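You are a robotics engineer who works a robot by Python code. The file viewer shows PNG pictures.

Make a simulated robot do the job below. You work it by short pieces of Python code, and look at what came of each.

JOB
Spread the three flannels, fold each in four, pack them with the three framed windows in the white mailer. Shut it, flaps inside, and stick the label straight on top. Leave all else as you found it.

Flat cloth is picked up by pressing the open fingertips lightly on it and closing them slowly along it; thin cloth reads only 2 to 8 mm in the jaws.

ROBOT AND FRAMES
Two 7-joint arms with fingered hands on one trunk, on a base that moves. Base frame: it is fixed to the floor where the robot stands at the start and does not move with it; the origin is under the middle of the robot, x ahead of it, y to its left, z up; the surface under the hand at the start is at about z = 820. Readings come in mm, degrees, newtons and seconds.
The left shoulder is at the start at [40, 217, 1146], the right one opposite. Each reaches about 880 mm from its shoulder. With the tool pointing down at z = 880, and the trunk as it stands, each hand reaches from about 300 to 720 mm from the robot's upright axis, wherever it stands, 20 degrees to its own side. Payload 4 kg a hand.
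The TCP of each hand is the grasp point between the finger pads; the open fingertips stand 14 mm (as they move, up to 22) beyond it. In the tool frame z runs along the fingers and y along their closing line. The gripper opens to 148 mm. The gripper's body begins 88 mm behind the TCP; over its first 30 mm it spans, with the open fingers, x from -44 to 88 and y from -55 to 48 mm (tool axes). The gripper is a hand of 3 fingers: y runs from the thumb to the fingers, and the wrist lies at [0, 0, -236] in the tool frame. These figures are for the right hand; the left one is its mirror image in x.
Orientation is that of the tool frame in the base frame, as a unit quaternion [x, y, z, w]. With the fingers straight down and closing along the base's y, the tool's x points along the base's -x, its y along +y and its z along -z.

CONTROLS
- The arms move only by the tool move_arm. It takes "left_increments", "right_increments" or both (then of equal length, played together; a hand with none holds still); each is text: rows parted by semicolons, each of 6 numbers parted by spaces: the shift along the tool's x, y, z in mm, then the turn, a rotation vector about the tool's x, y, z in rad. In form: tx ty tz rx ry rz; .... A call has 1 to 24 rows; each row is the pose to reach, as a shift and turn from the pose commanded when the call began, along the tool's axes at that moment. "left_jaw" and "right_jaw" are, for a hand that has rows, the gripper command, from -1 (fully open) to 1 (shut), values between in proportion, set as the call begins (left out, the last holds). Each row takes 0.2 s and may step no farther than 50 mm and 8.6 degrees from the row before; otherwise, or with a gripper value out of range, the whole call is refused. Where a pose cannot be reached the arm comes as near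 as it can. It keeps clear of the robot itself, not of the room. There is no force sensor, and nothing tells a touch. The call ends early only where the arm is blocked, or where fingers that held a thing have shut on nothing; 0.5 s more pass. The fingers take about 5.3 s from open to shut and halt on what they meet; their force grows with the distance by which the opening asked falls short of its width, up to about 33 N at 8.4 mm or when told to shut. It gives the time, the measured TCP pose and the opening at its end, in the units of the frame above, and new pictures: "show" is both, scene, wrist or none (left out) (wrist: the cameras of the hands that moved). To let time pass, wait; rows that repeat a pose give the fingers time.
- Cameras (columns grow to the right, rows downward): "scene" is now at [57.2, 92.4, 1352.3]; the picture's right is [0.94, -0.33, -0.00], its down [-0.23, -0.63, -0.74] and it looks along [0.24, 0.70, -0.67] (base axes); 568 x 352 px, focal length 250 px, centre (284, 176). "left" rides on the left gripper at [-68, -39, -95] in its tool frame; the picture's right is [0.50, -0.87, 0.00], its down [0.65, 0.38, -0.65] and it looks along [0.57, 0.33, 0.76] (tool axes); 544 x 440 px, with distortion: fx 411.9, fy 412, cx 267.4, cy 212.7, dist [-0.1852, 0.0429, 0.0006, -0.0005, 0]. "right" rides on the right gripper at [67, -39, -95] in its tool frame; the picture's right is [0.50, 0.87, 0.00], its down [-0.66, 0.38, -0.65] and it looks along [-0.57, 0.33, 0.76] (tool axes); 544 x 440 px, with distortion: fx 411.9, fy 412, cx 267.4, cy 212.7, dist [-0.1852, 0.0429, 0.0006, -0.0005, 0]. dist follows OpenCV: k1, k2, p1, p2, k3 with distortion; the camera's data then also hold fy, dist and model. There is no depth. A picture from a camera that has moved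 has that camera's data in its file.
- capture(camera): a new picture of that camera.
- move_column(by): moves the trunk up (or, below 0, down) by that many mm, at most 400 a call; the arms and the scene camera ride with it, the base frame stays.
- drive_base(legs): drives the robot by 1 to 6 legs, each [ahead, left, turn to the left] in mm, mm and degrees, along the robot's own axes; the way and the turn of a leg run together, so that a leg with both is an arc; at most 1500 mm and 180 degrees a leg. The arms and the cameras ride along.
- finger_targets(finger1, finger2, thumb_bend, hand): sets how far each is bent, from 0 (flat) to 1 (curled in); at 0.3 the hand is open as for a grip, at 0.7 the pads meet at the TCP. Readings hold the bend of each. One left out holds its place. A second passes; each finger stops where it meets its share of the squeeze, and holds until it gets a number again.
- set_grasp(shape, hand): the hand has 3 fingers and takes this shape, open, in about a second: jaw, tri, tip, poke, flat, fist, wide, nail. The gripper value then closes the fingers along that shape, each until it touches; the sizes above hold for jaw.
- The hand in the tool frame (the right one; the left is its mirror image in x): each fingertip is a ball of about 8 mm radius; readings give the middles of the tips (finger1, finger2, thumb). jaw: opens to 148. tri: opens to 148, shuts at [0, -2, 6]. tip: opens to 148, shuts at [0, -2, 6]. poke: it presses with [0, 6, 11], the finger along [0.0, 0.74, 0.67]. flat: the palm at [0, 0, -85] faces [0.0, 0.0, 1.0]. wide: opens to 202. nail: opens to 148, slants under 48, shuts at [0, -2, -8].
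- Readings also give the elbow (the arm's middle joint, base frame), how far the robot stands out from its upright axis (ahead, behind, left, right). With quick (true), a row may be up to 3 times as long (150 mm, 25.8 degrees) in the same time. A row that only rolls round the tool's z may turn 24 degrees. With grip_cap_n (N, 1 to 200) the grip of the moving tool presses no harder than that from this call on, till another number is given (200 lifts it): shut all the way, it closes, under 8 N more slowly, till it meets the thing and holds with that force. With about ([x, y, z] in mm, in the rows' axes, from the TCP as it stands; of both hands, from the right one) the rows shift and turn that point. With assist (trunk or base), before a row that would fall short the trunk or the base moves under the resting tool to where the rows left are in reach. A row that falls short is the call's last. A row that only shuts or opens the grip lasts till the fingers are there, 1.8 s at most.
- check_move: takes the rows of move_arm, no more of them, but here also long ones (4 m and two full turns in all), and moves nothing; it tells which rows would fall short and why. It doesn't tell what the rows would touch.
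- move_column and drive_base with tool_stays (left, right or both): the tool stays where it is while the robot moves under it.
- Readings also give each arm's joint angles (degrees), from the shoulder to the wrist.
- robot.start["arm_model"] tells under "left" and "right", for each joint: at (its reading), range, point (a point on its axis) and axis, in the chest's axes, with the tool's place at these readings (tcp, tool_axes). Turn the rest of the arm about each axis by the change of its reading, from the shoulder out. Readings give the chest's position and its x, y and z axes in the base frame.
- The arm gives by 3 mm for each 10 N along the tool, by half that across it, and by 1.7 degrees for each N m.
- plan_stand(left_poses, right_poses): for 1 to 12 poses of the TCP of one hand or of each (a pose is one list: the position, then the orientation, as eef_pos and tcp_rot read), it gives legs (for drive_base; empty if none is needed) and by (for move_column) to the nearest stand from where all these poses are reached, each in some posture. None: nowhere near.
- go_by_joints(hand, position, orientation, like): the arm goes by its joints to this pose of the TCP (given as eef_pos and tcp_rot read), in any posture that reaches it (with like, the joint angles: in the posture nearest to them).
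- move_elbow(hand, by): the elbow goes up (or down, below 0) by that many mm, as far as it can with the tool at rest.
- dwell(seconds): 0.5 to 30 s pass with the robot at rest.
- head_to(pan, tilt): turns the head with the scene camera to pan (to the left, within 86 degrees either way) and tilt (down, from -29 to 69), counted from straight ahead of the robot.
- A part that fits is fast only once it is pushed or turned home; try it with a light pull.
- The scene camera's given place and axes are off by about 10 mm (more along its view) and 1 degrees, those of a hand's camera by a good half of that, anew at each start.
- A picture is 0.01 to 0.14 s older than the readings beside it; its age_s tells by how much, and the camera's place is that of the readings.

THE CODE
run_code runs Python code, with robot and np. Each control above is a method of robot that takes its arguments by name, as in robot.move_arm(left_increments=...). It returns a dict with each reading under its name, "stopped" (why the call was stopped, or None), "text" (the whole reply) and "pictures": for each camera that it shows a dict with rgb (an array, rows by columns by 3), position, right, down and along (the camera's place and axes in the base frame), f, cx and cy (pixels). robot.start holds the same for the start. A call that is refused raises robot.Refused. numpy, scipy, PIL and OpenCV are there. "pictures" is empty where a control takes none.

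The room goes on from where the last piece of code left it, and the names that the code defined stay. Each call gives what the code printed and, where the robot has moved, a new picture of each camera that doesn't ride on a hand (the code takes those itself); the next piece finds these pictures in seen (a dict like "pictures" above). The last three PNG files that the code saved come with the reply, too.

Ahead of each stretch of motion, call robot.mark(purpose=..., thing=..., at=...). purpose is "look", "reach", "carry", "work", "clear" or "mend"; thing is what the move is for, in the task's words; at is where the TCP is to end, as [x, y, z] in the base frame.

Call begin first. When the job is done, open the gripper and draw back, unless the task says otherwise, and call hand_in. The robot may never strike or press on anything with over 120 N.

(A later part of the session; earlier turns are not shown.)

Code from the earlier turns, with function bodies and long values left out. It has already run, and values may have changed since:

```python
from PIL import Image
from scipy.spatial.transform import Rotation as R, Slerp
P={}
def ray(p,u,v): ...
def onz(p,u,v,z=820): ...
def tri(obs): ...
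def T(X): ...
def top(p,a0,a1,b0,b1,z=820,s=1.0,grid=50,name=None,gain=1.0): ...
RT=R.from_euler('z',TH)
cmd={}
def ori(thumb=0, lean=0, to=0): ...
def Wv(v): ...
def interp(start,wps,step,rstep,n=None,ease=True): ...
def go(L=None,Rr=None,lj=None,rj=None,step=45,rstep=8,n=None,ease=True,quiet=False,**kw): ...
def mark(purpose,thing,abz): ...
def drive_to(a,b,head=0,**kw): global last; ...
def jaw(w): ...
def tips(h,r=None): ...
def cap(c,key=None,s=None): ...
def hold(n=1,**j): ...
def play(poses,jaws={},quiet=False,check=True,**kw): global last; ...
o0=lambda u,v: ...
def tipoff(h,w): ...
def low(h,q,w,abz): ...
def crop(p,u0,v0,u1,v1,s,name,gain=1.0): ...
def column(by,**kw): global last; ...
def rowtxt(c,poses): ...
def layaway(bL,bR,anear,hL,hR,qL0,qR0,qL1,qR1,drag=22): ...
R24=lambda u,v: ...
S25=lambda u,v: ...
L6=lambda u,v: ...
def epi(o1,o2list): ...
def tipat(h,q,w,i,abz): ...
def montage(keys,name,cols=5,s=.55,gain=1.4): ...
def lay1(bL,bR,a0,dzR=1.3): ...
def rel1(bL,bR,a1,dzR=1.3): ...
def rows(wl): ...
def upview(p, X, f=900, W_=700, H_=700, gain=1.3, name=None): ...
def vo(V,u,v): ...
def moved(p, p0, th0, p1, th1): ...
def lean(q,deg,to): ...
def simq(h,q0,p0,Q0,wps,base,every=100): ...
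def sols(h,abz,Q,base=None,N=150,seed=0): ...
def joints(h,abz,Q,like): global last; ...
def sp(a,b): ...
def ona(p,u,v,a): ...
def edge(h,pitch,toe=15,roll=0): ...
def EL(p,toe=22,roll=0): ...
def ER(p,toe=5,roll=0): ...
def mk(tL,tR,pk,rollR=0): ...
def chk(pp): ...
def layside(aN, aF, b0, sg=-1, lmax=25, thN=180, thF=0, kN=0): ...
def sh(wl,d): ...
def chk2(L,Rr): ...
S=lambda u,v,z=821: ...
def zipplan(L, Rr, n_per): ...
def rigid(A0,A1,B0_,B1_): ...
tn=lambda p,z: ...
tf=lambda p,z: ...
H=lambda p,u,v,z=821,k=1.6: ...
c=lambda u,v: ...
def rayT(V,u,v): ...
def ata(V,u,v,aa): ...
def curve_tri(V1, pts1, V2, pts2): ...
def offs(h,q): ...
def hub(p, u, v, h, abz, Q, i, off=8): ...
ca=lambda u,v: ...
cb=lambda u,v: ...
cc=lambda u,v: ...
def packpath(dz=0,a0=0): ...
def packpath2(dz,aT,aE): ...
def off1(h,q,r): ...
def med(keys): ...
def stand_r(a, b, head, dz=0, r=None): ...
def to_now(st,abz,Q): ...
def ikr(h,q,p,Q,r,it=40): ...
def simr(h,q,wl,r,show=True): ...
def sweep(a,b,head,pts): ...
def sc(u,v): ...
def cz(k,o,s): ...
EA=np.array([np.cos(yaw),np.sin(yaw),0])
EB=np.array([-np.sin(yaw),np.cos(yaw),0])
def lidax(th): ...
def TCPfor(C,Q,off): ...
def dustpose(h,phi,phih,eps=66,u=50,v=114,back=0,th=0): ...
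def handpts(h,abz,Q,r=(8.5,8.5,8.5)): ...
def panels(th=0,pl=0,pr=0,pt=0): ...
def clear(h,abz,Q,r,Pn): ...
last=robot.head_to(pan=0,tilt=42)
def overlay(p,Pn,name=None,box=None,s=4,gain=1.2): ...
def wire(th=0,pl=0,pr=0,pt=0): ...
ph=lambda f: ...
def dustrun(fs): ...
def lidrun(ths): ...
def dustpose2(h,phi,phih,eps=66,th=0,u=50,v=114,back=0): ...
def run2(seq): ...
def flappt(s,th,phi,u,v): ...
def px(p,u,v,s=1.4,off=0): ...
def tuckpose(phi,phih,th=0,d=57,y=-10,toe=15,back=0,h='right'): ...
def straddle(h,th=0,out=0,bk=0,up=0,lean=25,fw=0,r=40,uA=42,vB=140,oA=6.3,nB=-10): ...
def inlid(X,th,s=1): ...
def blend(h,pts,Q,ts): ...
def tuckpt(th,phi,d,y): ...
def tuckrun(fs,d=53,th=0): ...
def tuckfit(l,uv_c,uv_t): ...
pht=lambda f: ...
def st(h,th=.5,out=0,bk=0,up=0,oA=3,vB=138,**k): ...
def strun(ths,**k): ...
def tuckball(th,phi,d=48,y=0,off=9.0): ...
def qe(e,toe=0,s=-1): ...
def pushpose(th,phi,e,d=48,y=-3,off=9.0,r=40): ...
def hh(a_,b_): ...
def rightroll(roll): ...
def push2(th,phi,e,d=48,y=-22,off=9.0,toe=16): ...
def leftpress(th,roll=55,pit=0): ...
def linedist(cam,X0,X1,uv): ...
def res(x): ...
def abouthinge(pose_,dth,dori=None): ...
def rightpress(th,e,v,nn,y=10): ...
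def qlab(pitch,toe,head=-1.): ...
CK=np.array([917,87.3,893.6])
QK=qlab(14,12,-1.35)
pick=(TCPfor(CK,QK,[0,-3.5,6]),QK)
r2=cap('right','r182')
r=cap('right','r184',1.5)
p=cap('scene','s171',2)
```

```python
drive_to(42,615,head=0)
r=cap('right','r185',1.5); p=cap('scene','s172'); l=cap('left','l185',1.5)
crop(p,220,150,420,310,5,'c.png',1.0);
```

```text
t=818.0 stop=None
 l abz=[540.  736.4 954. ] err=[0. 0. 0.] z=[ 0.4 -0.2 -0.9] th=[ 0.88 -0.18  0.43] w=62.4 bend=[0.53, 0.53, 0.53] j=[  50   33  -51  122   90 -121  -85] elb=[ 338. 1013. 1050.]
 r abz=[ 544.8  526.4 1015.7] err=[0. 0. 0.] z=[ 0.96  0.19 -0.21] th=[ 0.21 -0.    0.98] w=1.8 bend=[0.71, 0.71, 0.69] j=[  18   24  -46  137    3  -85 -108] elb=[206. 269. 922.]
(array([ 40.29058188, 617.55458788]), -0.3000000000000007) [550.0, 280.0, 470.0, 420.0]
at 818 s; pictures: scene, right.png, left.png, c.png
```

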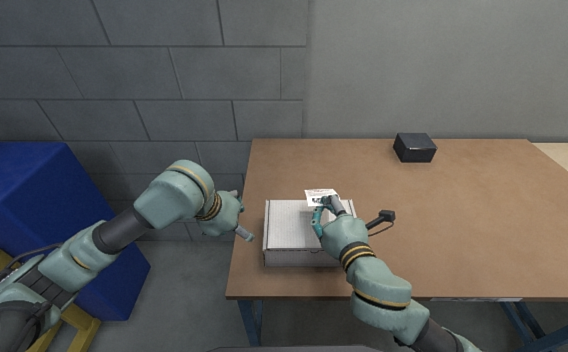

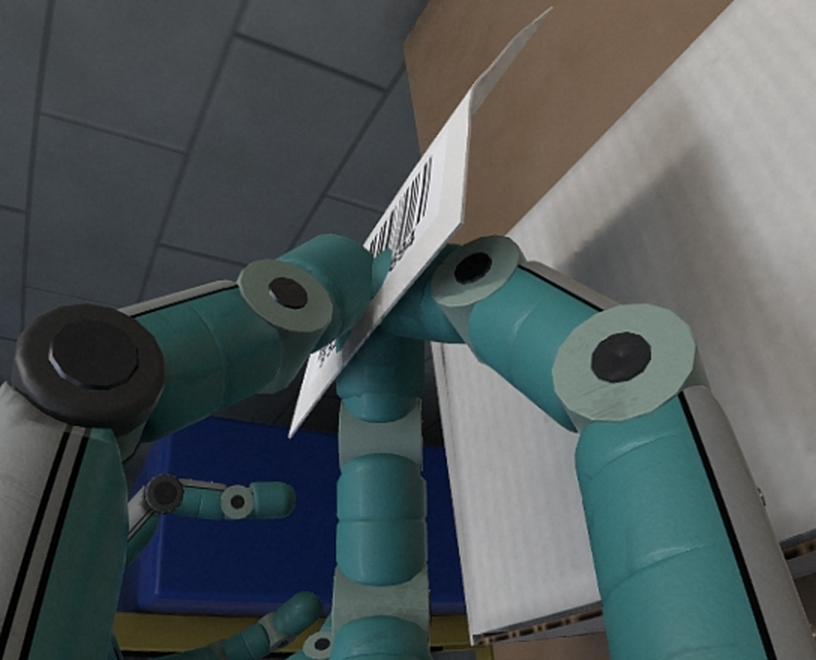

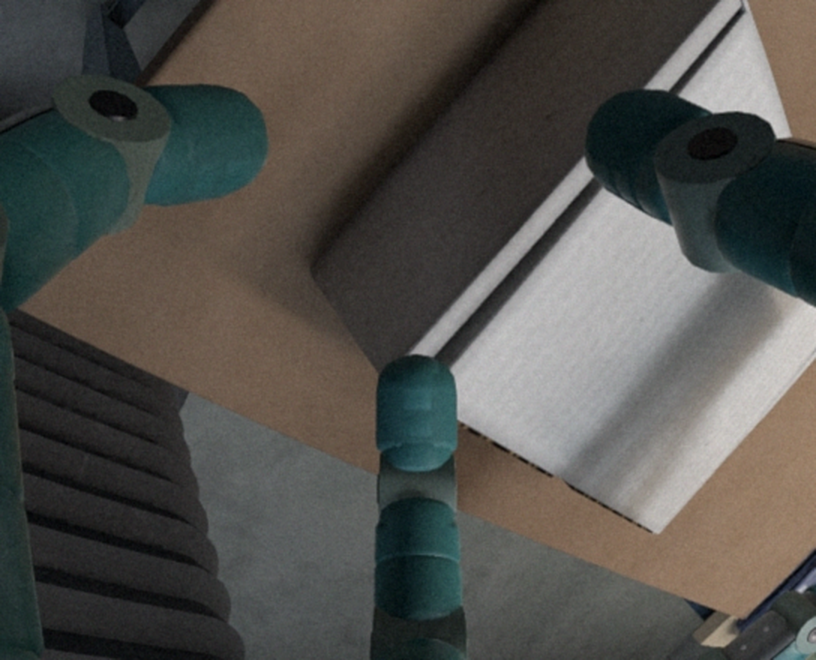

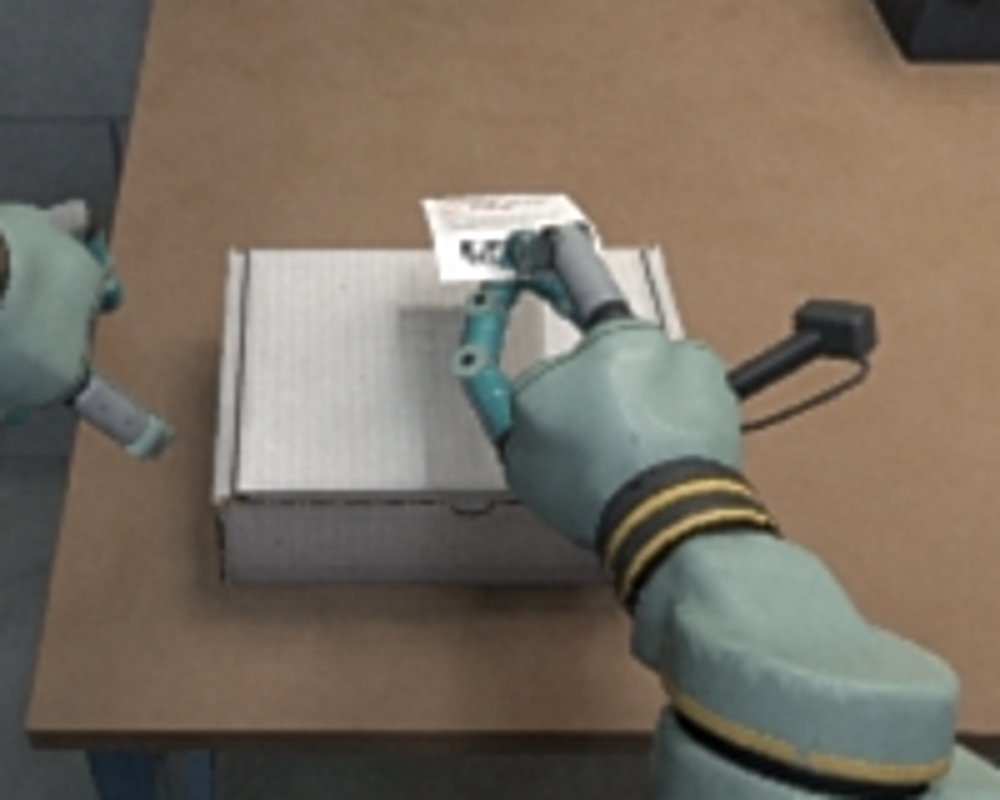

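```python
Rr_=cz('r185',(0,0),1.5); Sc=cz('s172',(220,150),5); Ll=cz('l185',(0,0),1.5); L4=cz('l184',(0,0),1.5)
NL,e=tri([Rr_(290,437),Sc(443,280)]); print('near L',T(NL).round(1),e)
FR_,e=tri([Rr_(552,8),Sc(566,195)]); print('far R',T(FR_).round(1),e)
def onsphere(obs,C,rad):
    o,d=ray(*obs); t0=(C-o)@d; h2=rad**2-np.sum((o+t0*d-C)**2); return [T(o+(t0+s*np.sqrt(max(h2,0)))*d).round(1) for s in (-1,1)],h2
print('near R',onsphere(Rr_(465,223),NL,76.2)); print('far L',onsphere(Sc(421,201),FR_,76.2))
print('lid FL',T(onz(*Rr_(472,634),907.5)).round(1),'lid FR',T(onz(*Ll(657,533),907.5)).round(1),'lid BL',T(onz(*Ll(748,8),903.5)).round(1),'lid BR',T(onz(*L4(392,135),903.5)).round(1),'lid FR',T(onz(*L4(48,573),907.5)).round(1))
print('scene',[T(onz(*Sc(u,v),z)).round(1) for u,v,z in [(238,490,907.5),(249,251,903.5),(640,250,903.5)]])
print('back edge',[T(onz(*Rr_(u,v),903.5)).round(1) for u,v in [(505,233),(733,0)]],'front rim',[T(onz(*Rr_(u,v),900.5)).round(1) for u,v in [(480,639),(810,545)]])
```

```text
near L [ 535.1  563.8 1021. ] [array([0.4, 0.5]), array([ 0. , -0.1])]
far R [633.2 486.8 974.9] [array([0.2, 0.5]), array([ 0. , -0.1])]
near R ([array([ 533.4,  487.7, 1024.3]), array([593.2, 537.4, 979.4])], 2013.2088381285284)
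far L ([array([636.4, 563.5, 968.6]), array([636.4, 563.5, 968.6])], -125.851683904325)
lid FL [502.5 663.9 907.5] lid FR [502.1 434.2 907.5] lid BL [668.4 661.8 903.5] lid BR [665.7 429.6 903.5] lid FR [507.4 430.9 907.5]
scene [array([500.7, 660.1, 907.5]), array([661.6, 659.1, 903.5]), array([657.7, 430.4, 903.5])]
back edge [array([665.5, 595.6, 903.5]), array([661.7, 459.3, 903.5])] front rim [array([500.7, 668.4, 900.5]), array([497.5, 519.6, 900.5])]
at 818 s; pictures: none, as the robot has not moved
```

```python
Qn=R.from_quat(last['right_tcp_rot']); pn_=T(last['right_eef_pos'])
cp=np.array([534.3,525.75,1022.6])+14.5*np.array([np.cos(np.radians(13)),0,-np.sin(np.radians(13))])   # pinch point on the label's centre line
oP=(RT.inv()*Qn).inv().apply(cp-pn_); print(oP.round(1))
def qlay(dp): return R.from_rotvec(RT.apply(EB)*np.radians(dp))*R.from_rotvec([0,0,np.radians(-.7)])*R.from_rotvec(RT.apply(EA)*np.radians(2.5))*Qn
def lay(a,z,dp): Q=qlay(dp); return (TCPfor([a,547.4-(a-545)*.021,z],Q,oP),Q)
QD=ori(-1.2,1.6,0)
def dab(a,dz): return (np.array([a,546.5-(a-585)*.021,922-(a-530)*.028+dz]),QD)
hovL=(np.array([600,640,985.]),ori(-3,6,-40))
def hh2(a_,b_,rl_=28,rr_=10):
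    XL,rl=handpts('left',*a_,(rl_,)*3); XR,rr=handpts('right',*b_,(rr_,)*3); return (np.linalg.norm(XL[:,None]-XR[None],axis=2)-rl[:,None]-rr[None]).min().round()
fin=lay(545.5,930,9)
print(clear('right',*fin,(9,)*3,panels(88,90,90,90)),handpts('right',*fin,(9,)*3)[0][:30,2].min(),hh2(dab(604,0),fin),hh2(hovL,fin))
simr('left',last['left_joint angles'],[hovL,dab(604,0),dab(551,0)],last); simr('right',last['right_joint angles'],[lay(557,958,0),fin],last)
go([hovL],[lay(556,985,0),lay(557,960,0)+(16,)],lj=jaw(39))
r=cap('right','r186',1.5); p=cap('scene','s173'); l=cap('left','l186',1.5)
crop(p,220,150,420,310,5,'c.png',1.0);
```

```text
[ 1.2 -4.3  2.6]
{'lid': (-2, 10), 'tuck': (-2, 10), 'dustL': (76, 25), 'dustR': (63, 10), 'front': (5, 10), 'sides': (67, 10)} 915.5002700932648 29.0 59.0
l [600. 640. 985.] q [  71   11  -62   81  112 -131  -75] e0 sh [  80.  832. 1240.] elb [ 429.  875. 1138.] wr [ 581.  656. 1219.]
l [604. 546. 920.] q [  68   -7  -63   56   97 -124  -83] e0 sh [  80.  832. 1240.] elb [ 418.  758. 1121.] wr [ 597.  546. 1156.]
l [551. 547. 921.] q [  66   -2  -67   74  105 -131  -66] e0 sh [  80.  832. 1240.] elb [ 417.  790. 1102.] wr [ 544.  547. 1157.]
r [553. 548. 954.] q [  15   22  -50  125  -12  -71 -102] e0 sh [  79.  399. 1240.] elb [185. 282. 909.] wr [ 326.  505. 1001.]
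r [541. 548. 927.] q [  14   21  -48  126    0  -79 -104] e0 sh [  79.  399. 1240.] elb [182. 287. 906.] wr [ 324.  505. 1008.]
t=819.4 stop=None
 l abz=[599.6 639.  985.3] err=[-0.4 -1.   0.3] z=[ 0.08 -0.06 -0.99] th=[ 1.   -0.05  0.08] w=37.7 bend=[0.6, 0.6, 0.6] j=[  72   11  -63   82  113 -131  -73] elb=[ 431.  878. 1140.]
 r abz=[553.3 547.2 955.9] err=[-0.  -0.9 -0.5] z=[ 0.96  0.18 -0.2 ] th=[ 0.21 -0.05  0.98] w=1.8 bend=[0.71, 0.71, 0.69] j=[  14   23  -50  126  -11  -72 -102] elb=[184. 281. 910.]
at 819 s; pictures: scene, right.png, left.png, c.png
```

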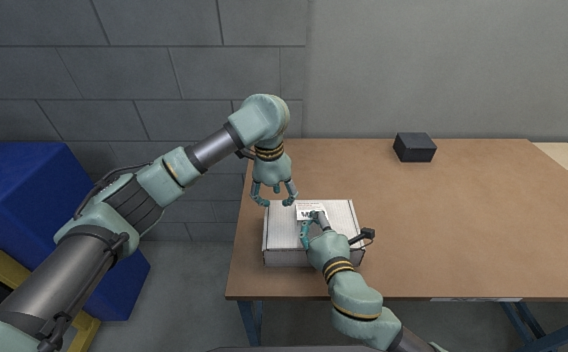

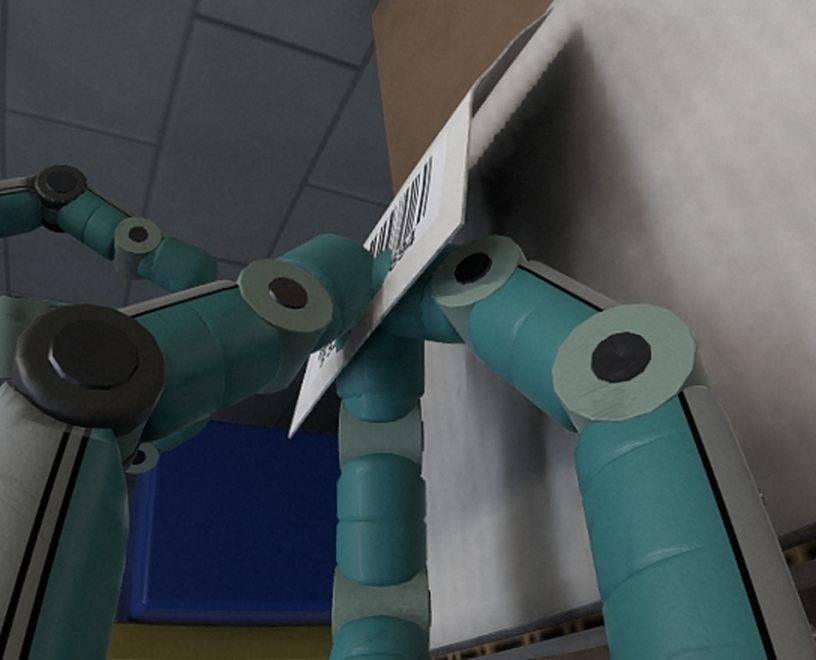

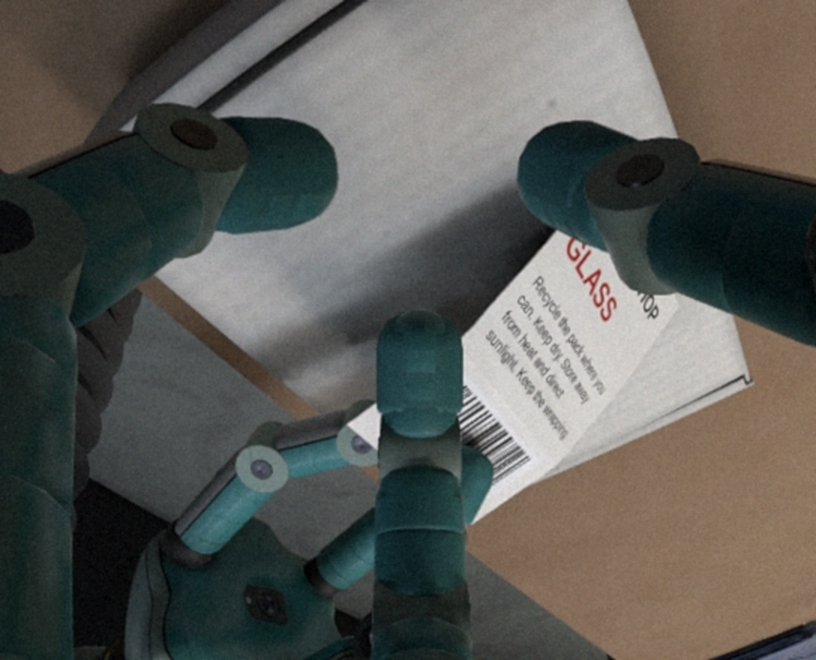

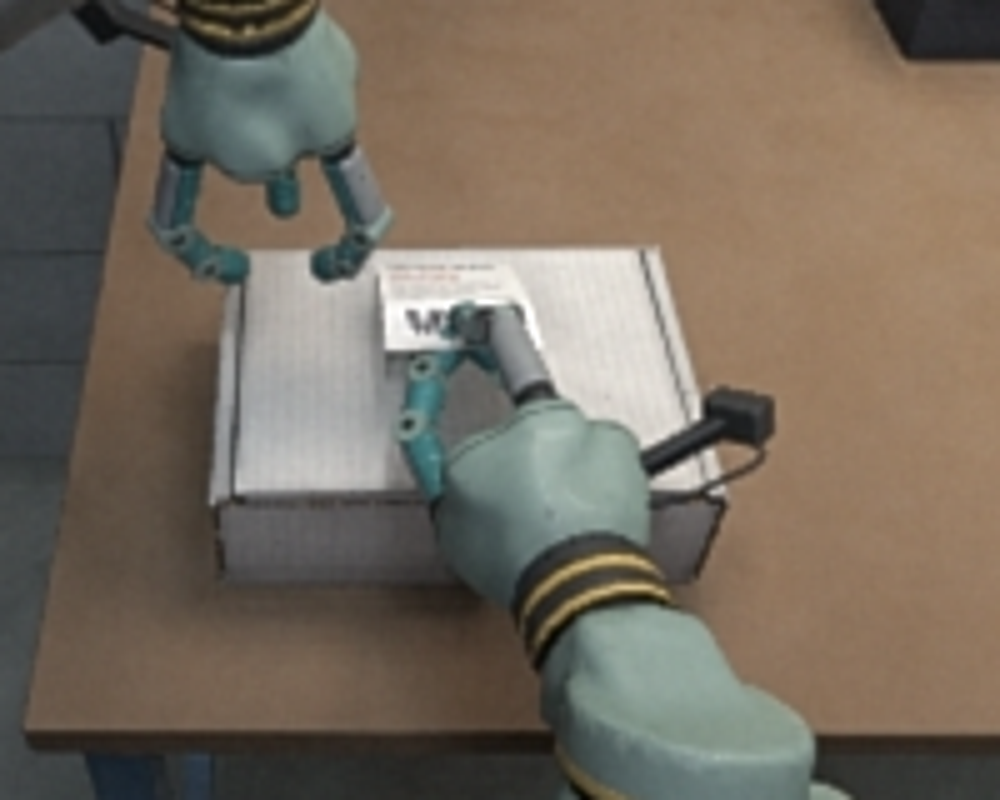

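```python
Ra=cz('r186',(0,0),1.5); La=cz('l186',(0,0),1.5)
for nm,a_,b_ in [('near L',(347,420),(290,437)),('near R',(472,526),(465,223)),('kink R',(545,480),(471,88)),('far R',(683,303),(552,8))]:
    X,e=tri([La(*a_),Ra(*b_)]); print(nm,T(X).round(1),np.abs(e).max())
for dp,z in ((11,932),(13,932)):
    f_=lay(546,z,dp); print(dp,z,clear('right',*f_,(9,)*3,panels(88,90,90,90))['lid'])
crop(P['l186'],330,120,520,300,5,'c.png',1.2);
```

```text
near L [546.3 587.8 961.8] 1.1
near R [544.5 509.9 961.4] 3.6
kink R [575.6 507.2 955. ] 1.0
far R [648.1 509.7 910.6] 2.4
11 932 (2, 10)
13 932 (2, 5)
at 819 s; pictures: c.png
```

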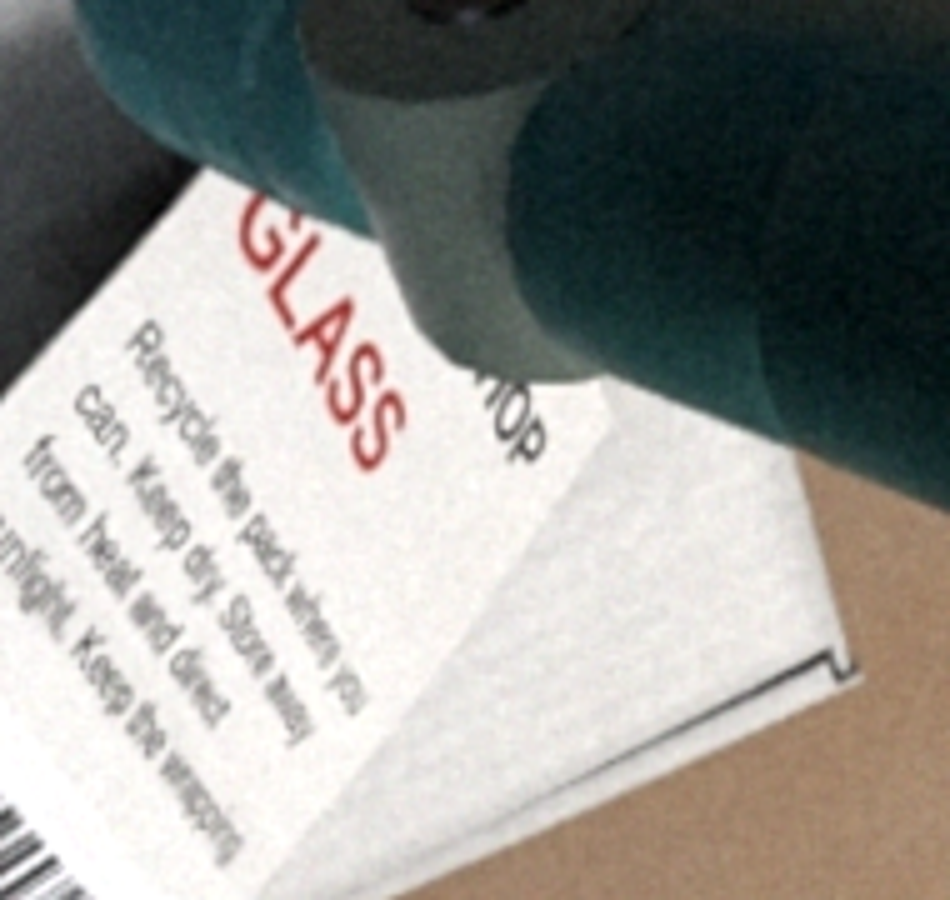

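```python
go([(dab(606,0)[0]+[0,25,40],QD),dab(606,22)+(20,)],[lay(556.5,953,1)+(6,),lay(550.5,942,5)+(7,),lay(545.5,932,10)+(7,)])
r=cap('right','r187',1.5); p=cap('scene','s174'); l=cap('left','l187',1.5)
top(l,490,690,450,650,z=905,s=4,grid=10,gain=1.1,name='t.png');
```

```text
t=821.9 stop=None
 l abz=[606.3 545.6 943.2] err=[ 0.3 -0.5  1.3] z=[ 0.03  0.   -1.  ] th=[ 1.   -0.02  0.03] w=38.2 bend=[0.6, 0.6, 0.6] j=[  72   -6  -65   59  102 -126  -79] elb=[ 426.  766. 1139.]
 r abz=[542.2 547.8 928.5] err=[ 0.9 -0.5 -0.6] z=[ 0.91  0.18 -0.36] th=[ 0.37 -0.05  0.93] w=1.8 bend=[0.71, 0.71, 0.69] j=[  14   21  -48  128    2  -81 -104] elb=[183. 288. 907.]
at 822 s; pictures: scene, right.png, left.png, t.png
```

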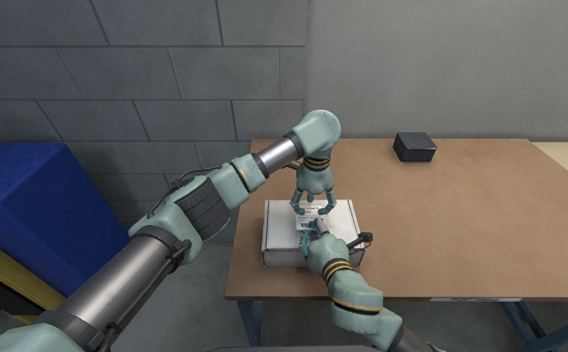

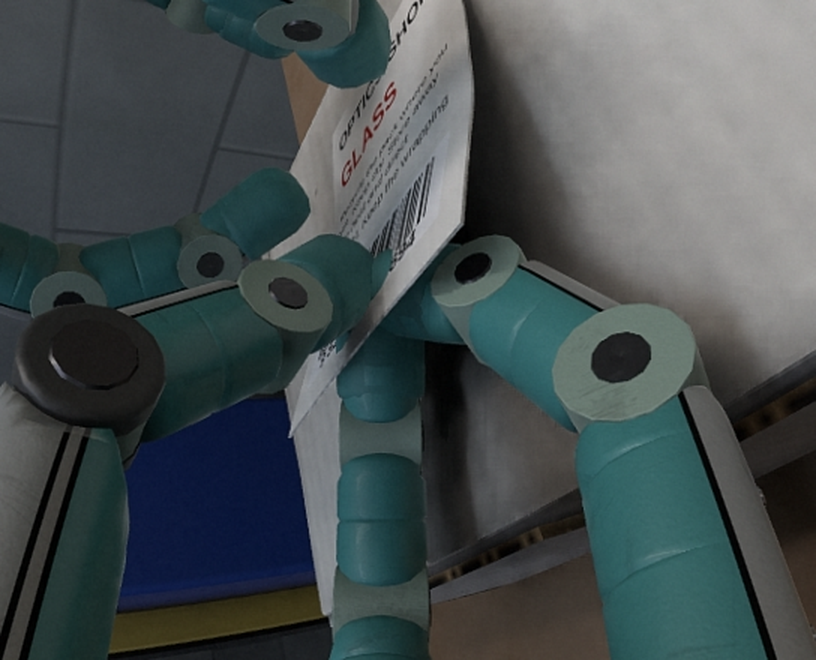

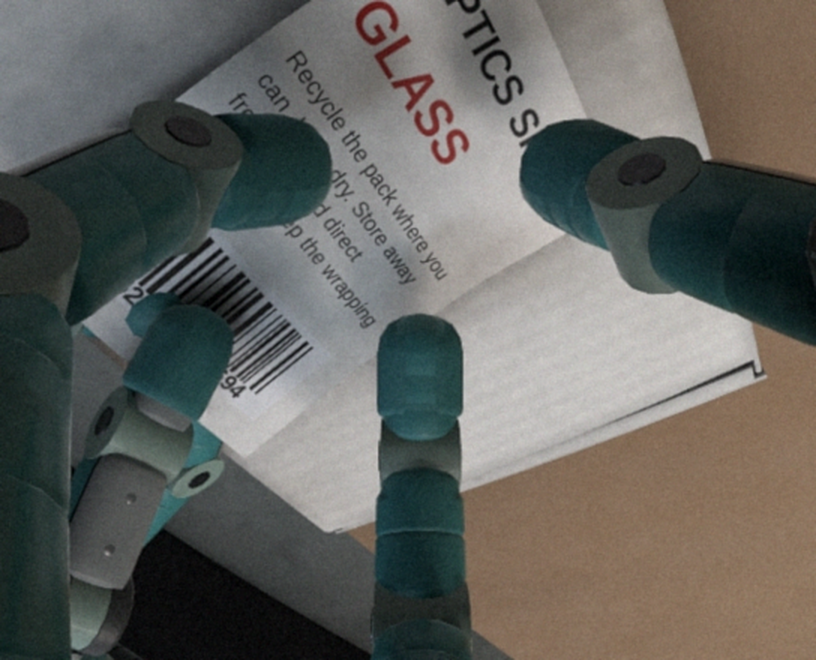

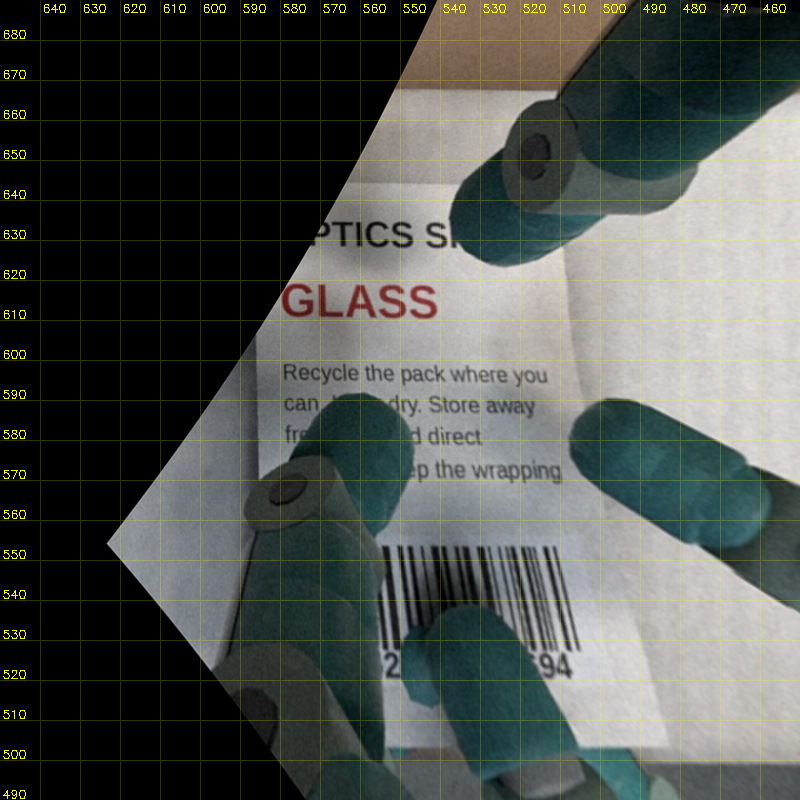

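```python
mark('work','label',dab(607,-3.5)[0])
go([dab(607,4)+(9,),dab(607,-3.5)+(3,)])
print([T(x).round(1) for x in tips('left')],last['left_fingertips'])
r=cap('right','r188',1.5); l=cap('left','l188',1.5)
```

```text
t=823.6 stop=None
 l abz=[607.7 545.1 922.9] err=[ 0.7 -0.9  6.6] z=[ 0.03 -0.   -1.  ] th=[ 1.   -0.02  0.03] w=39.0 bend=[0.6, 0.6, 0.6] j=[  70   -7  -65   56   99 -123  -83] elb=[ 422.  762. 1128.]
 r abz=[541.8 547.5 927.5] err=[ 0.6 -0.8 -1.6] z=[ 0.91  0.18 -0.36] th=[ 0.38 -0.05  0.92] w=1.8 bend=[0.71, 0.71, 0.69] j=[  14   21  -48  127    2  -81 -104] elb=[183. 288. 907.]
[array([594.7, 568.7, 917.3]), array([594.3, 522.1, 918.3]), array([634.7, 544.3, 917.3])] [[-23.3, 13.6, 5.2], [23.3, 13.0, 4.3], [0.3, -26.9, 6.3]]
at 824 s; pictures: scene, right.png, left.png
```

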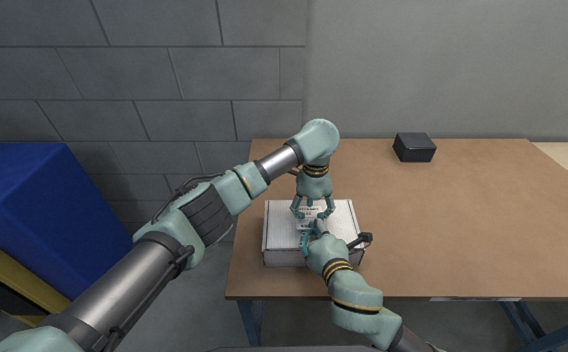

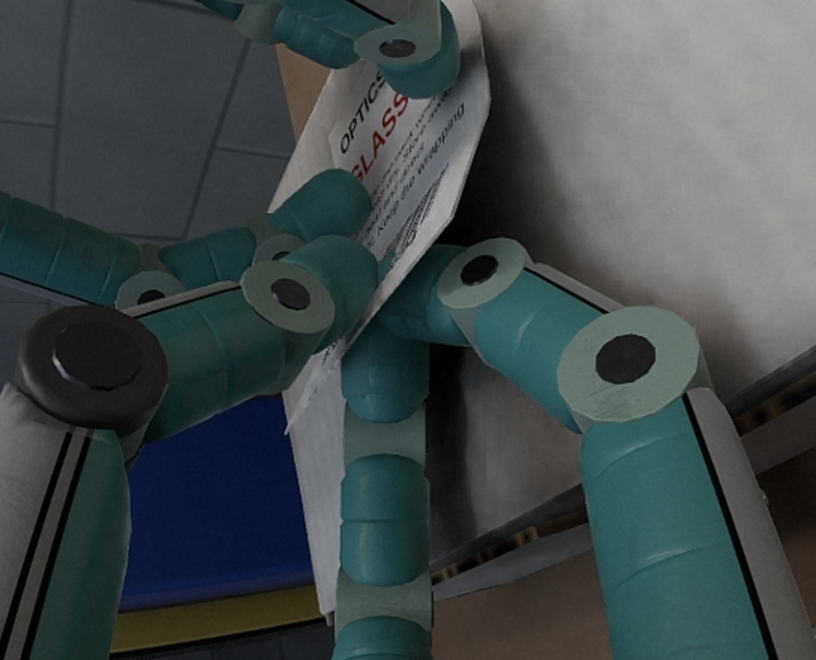

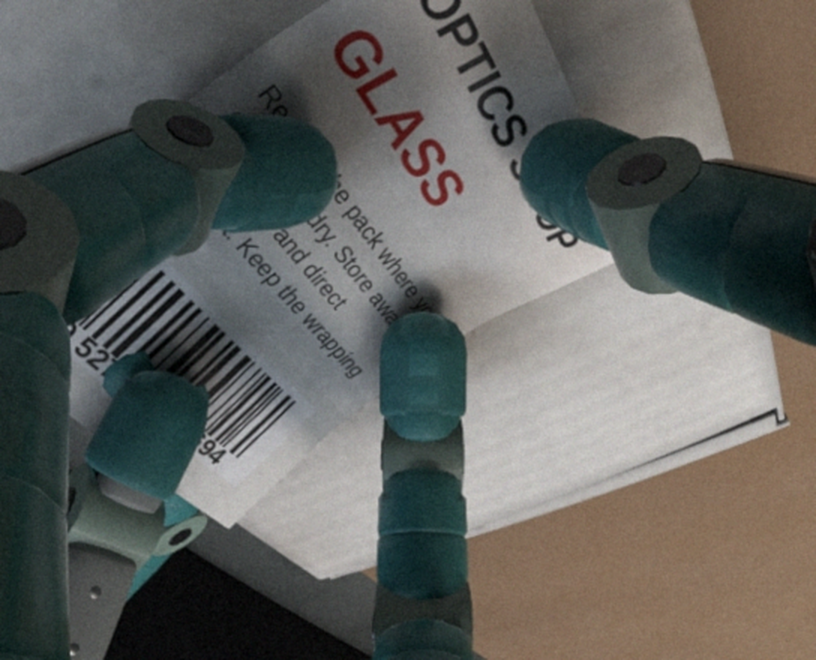

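```python
mark('clear','label',(470,520,950))
Rp=T(cmd['right'][0]); Qp=cmd['right'][1]
rowsR=[Rp+[0,0,.5],Rp+[0,0,1.5],Rp+[0,0,2.5],Rp+[-1,0,3],Rp+[-6,0,3.5],Rp+[-15,0,4],Rp+[-28,0,5],Rp+[-42,-4,8],Rp+[-54,-12,13],Rp+[-60,-20,18]]
play({'right':[(Wv(p_),Qp) for p_ in rowsR]},{'right':jaw(16)})
print([T(x).round(1) for x in tips('left')])
r=cap('right','r189',1.5); l=cap('left','l189',1.5)
```

```text
t=826.7 stop=None
 l abz=[607.1 545.4 920.2] err=[ 0.1 -0.6  3.9] z=[ 0.03 -0.   -1.  ] th=[ 1.   -0.02  0.03] w=39.0 bend=[0.59, 0.59, 0.6] j=[  70   -7  -65   56   98 -123  -83] elb=[ 421.  762. 1126.]
 r abz=[481.6 528.1 947.1] err=[ 0.3 -0.2  0. ] z=[ 0.91  0.18 -0.36] th=[ 0.37 -0.05  0.93] w=15.6 bend=[0.66, 0.66, 0.66] j=[   7   24  -48  140    1  -88 -104] elb=[141. 271. 903.]
[array([593.9, 571.5, 914. ]), array([592.5, 520.9, 913.9]), array([634.2, 544.7, 914.7])]
at 827 s; pictures: scene, right.png, left.png
```

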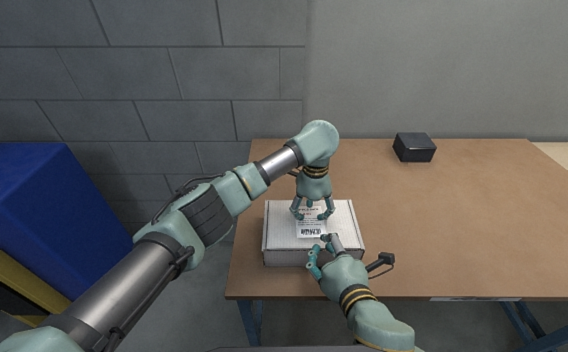

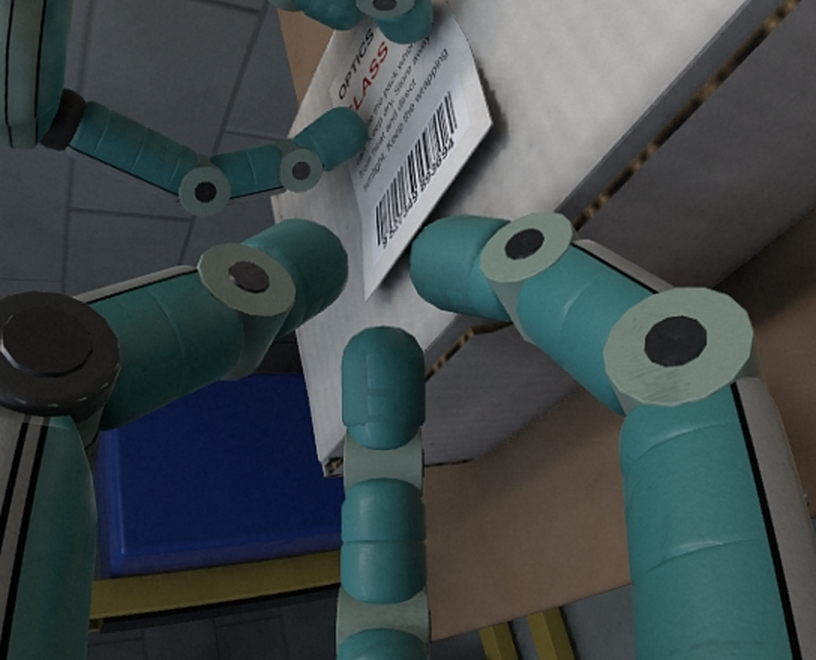

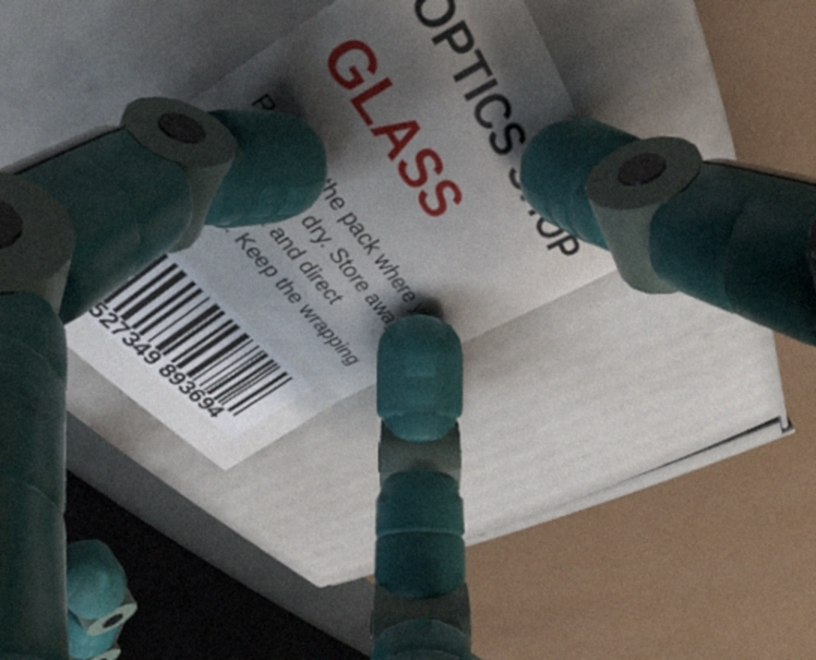

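```python
mark('work','label',(550,547,918))
QD=ori(-1.2,2.2,180)
def dab(a,dz): return (np.array([a,546.8-(a-585)*.021,922-(a-530)*.028+dz]),QD)
seq=[dab(607,-2.5),dab(607,-3.5),dab(607,-3.5)]
prev=607
for a in (587,568,551):
    seq+=[dab(prev-1,5),dab((prev+a)/2,11),dab(a+1,7),dab(a,0),dab(a,-3.2),dab(a,-3.5),dab(a,-3.5)]; prev=a
pl_=[(Wv(p_),q_) for p_,q_ in seq]
pr_=interp(cmd['right'],[(Wv([470,440,975]),qlab(30,16)),(Wv([455,290,1000]),qlab(45,18))],30,6,12,True); pr_+= [pr_[-1]]*(len(pl_)-12)
play({'left':pl_,'right':pr_})
print([T(x).round(1) for x in tips('left')])
l=cap('left','l190',1.5)
```

```text
Traceback (most recent call last):
  File "code351", line 10, in <module>
    play({'left':pl_,'right':pr_})
    ~~~~^^^^^^^^^^^^^^^^^^^^^^^^^^
  File "code26", line 11, in play
    if short(r['text']): raise RuntimeError('NOT MOVED: '+str(short(r['text'])))
                         ^^^^^^^^^^^^^^^^^^^^^^^^^^^^^^^^^^^^^^^^^^^^^^^^^^^^^^^
RuntimeError: NOT MOVED: ['right hand would fall short: row 3, 4, 5, 6, 7, 8, 9, 10, 11, 12, 13, 14, 15, 16, 17, 18, 19, 20, 21, 22, 23, 24 (row 3: joint 4 at its end (1 is at the shoulder); short by 23.0 mm and 2.0 degrees; another posture of the arm reaches the last pose; with assist the robot looks for a place from which the rows are in reach)']
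at 827 s; pictures: scene
```

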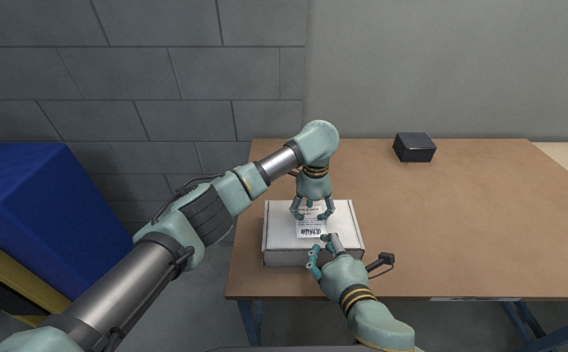

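```python
Rn=(T(cmd['right'][0]),cmd['right'][1])
print(min(hh2(s_,Rn,28,17) for s_ in seq))
assert min(hh2(s_,Rn,28,17) for s_ in seq)>8
play({'left':pl_})
print([T(x).round(1) for x in tips('left')])
l=cap('left','l190',1.5); r=cap('right','r190',1.5)
```

```text
22.0
t=831.6 stop=None
 l abz=[551.  546.6 921.1] err=[-0.  -0.9  3.2] z=[-0.04  0.   -1.  ] th=[ 1.   -0.02 -0.04] w=38.5 bend=[0.59, 0.59, 0.6] j=[  68   -3  -68   71  110 -130  -67] elb=[ 421.  788. 1112.]
 r abz=[481.3 527.5 947.1] err=[ 0.  -0.9  0. ] z=[ 0.92  0.18 -0.36] th=[ 0.37 -0.05  0.93] w=15.6 bend=[0.66, 0.66, 0.66] j=[   7   24  -48  140    1  -88 -104] elb=[141. 270. 903.]
[array([537.1, 570.3, 915.8]), array([535.9, 522.1, 915.7]), array([578.2, 546.3, 913.9])]
at 832 s; pictures: scene, left.png, right.png
```

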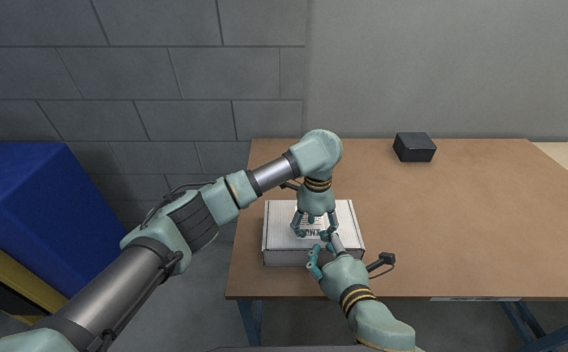

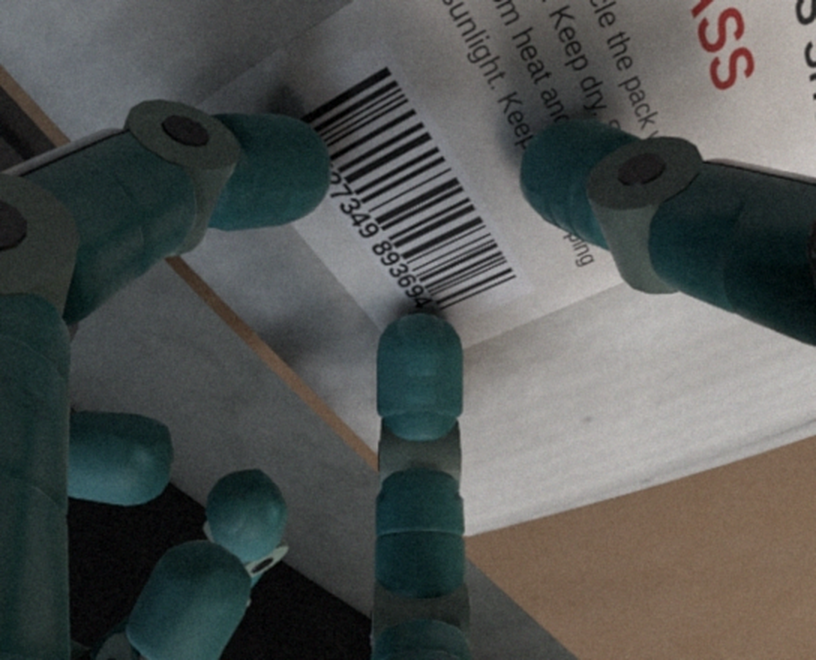

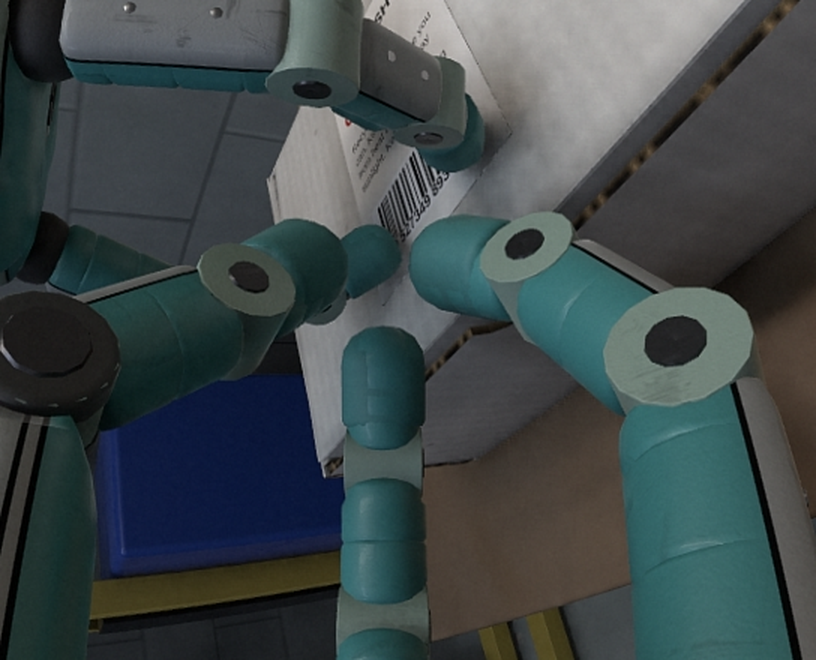

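```python
mark('clear','label',[520,760,1000])
r=go([(dab(551,20)[0],QD,12),([540,640,990],None),([520,760,1000],None)], lj=jaw(80))
p=cap('right','r191')
p2=cap('scene','s191')
print(last.get('stopped') if isinstance(last,dict) else None)
```

```text
t=834.8 stop=None
 l abz=[ 520.2  759.5 1000.7] err=[ 0.2 -0.5  0.7] z=[-0.04  0.   -1.  ] th=[ 1.   -0.02 -0.04] w=81.1 bend=[0.48, 0.48, 0.49] j=[  75   31  -69  104  133 -136  -61] elb=[ 400.  999. 1167.]
 r abz=[481.7 528.7 946.7] err=[ 0.4  0.4 -0.4] z=[ 0.91  0.18 -0.36] th=[ 0.37 -0.05  0.93] w=15.6 bend=[0.66, 0.66, 0.66] j=[   7   24  -48  140    1  -88 -104] elb=[140. 270. 903.]
None
at 835 s; pictures: scene
```

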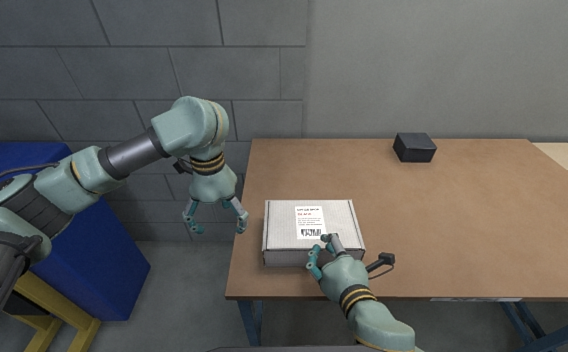

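```python
import inspect
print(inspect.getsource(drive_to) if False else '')
from PIL import Image
im=Image.fromarray(P['r191']['rgb']).resize((1088,880),Image.LANCZOS); im.save('r191_big.png')
```

```text
at 835 s; pictures: r191_big.png
```

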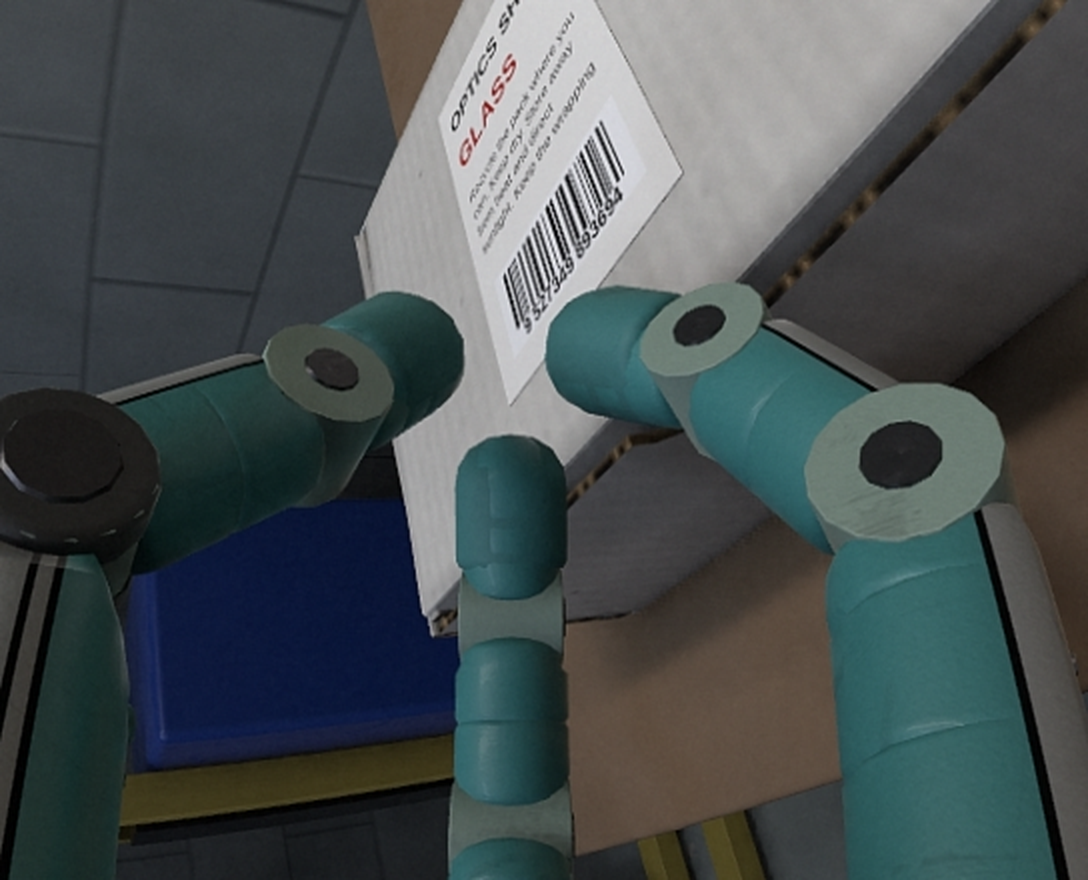

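```python
mark('clear','white mailer',[321,528,947])
r=drive_to(-120,618)
r=hold(1,lj=-1,rj=-1)
p=cap('scene','s192')
top(p,480,690,410,690,z=905,s=3)
```

```text
t=837.0 stop=None
 l abz=[ 362.8  764.1 1000. ] err=[0. 0. 0.] z=[-0.04  0.   -1.  ] th=[ 1.   -0.01 -0.04] w=81.1 bend=[0.48, 0.48, 0.49] j=[  75   31  -68  103  133 -136  -61] elb=[ 239. 1002. 1167.]
 r abz=[326.6 533.4 946.3] err=[0. 0. 0.] z=[ 0.91  0.19 -0.36] th=[ 0.37 -0.05  0.93] w=15.6 bend=[0.66, 0.66, 0.66] j=[   7   24  -48  140    1  -87 -104] elb=[-12. 271. 904.]
(array([-114.74508009,  617.28344915]), 0.40000000000000213) [560.0, 280.0, 450.0, 420.0]
t=839.0 stop=None
 l abz=[ 362.   764.  1000.5] err=[-0.8 -0.1  0.5] z=[-0.04  0.   -1.  ] th=[ 1.   -0.01 -0.04] w=147.9 bend=[0.3, 0.3, 0.3] j=[  75   31  -69  104  133 -136  -61] elb=[ 239. 1002. 1167.]
 r abz=[326.  533.3 946.7] err=[-0.7 -0.   0.4] z=[ 0.91  0.19 -0.36] th=[ 0.37 -0.05  0.93] w=146.6 bend=[0.3, 0.3, 0.31] j=[   7   24  -48  140    1  -87 -104] elb=[-12. 271. 904.]
at 839 s; pictures: scene
```

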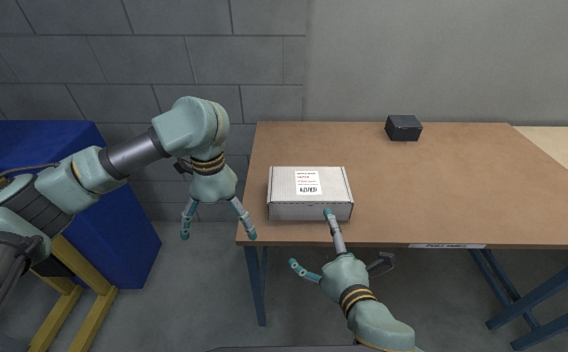

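```python
p=cap('scene','s193')
Image.fromarray(p['rgb'][145:240,245:375]).resize((1040,760),Image.LANCZOS).save('final_scene.png')
q=cap('right','r193')
Image.fromarray(q['rgb']).resize((1088,880),Image.LANCZOS).save('final_right.png')
```

```text
at 839 s; pictures: final_scene.png, final_right.png
```

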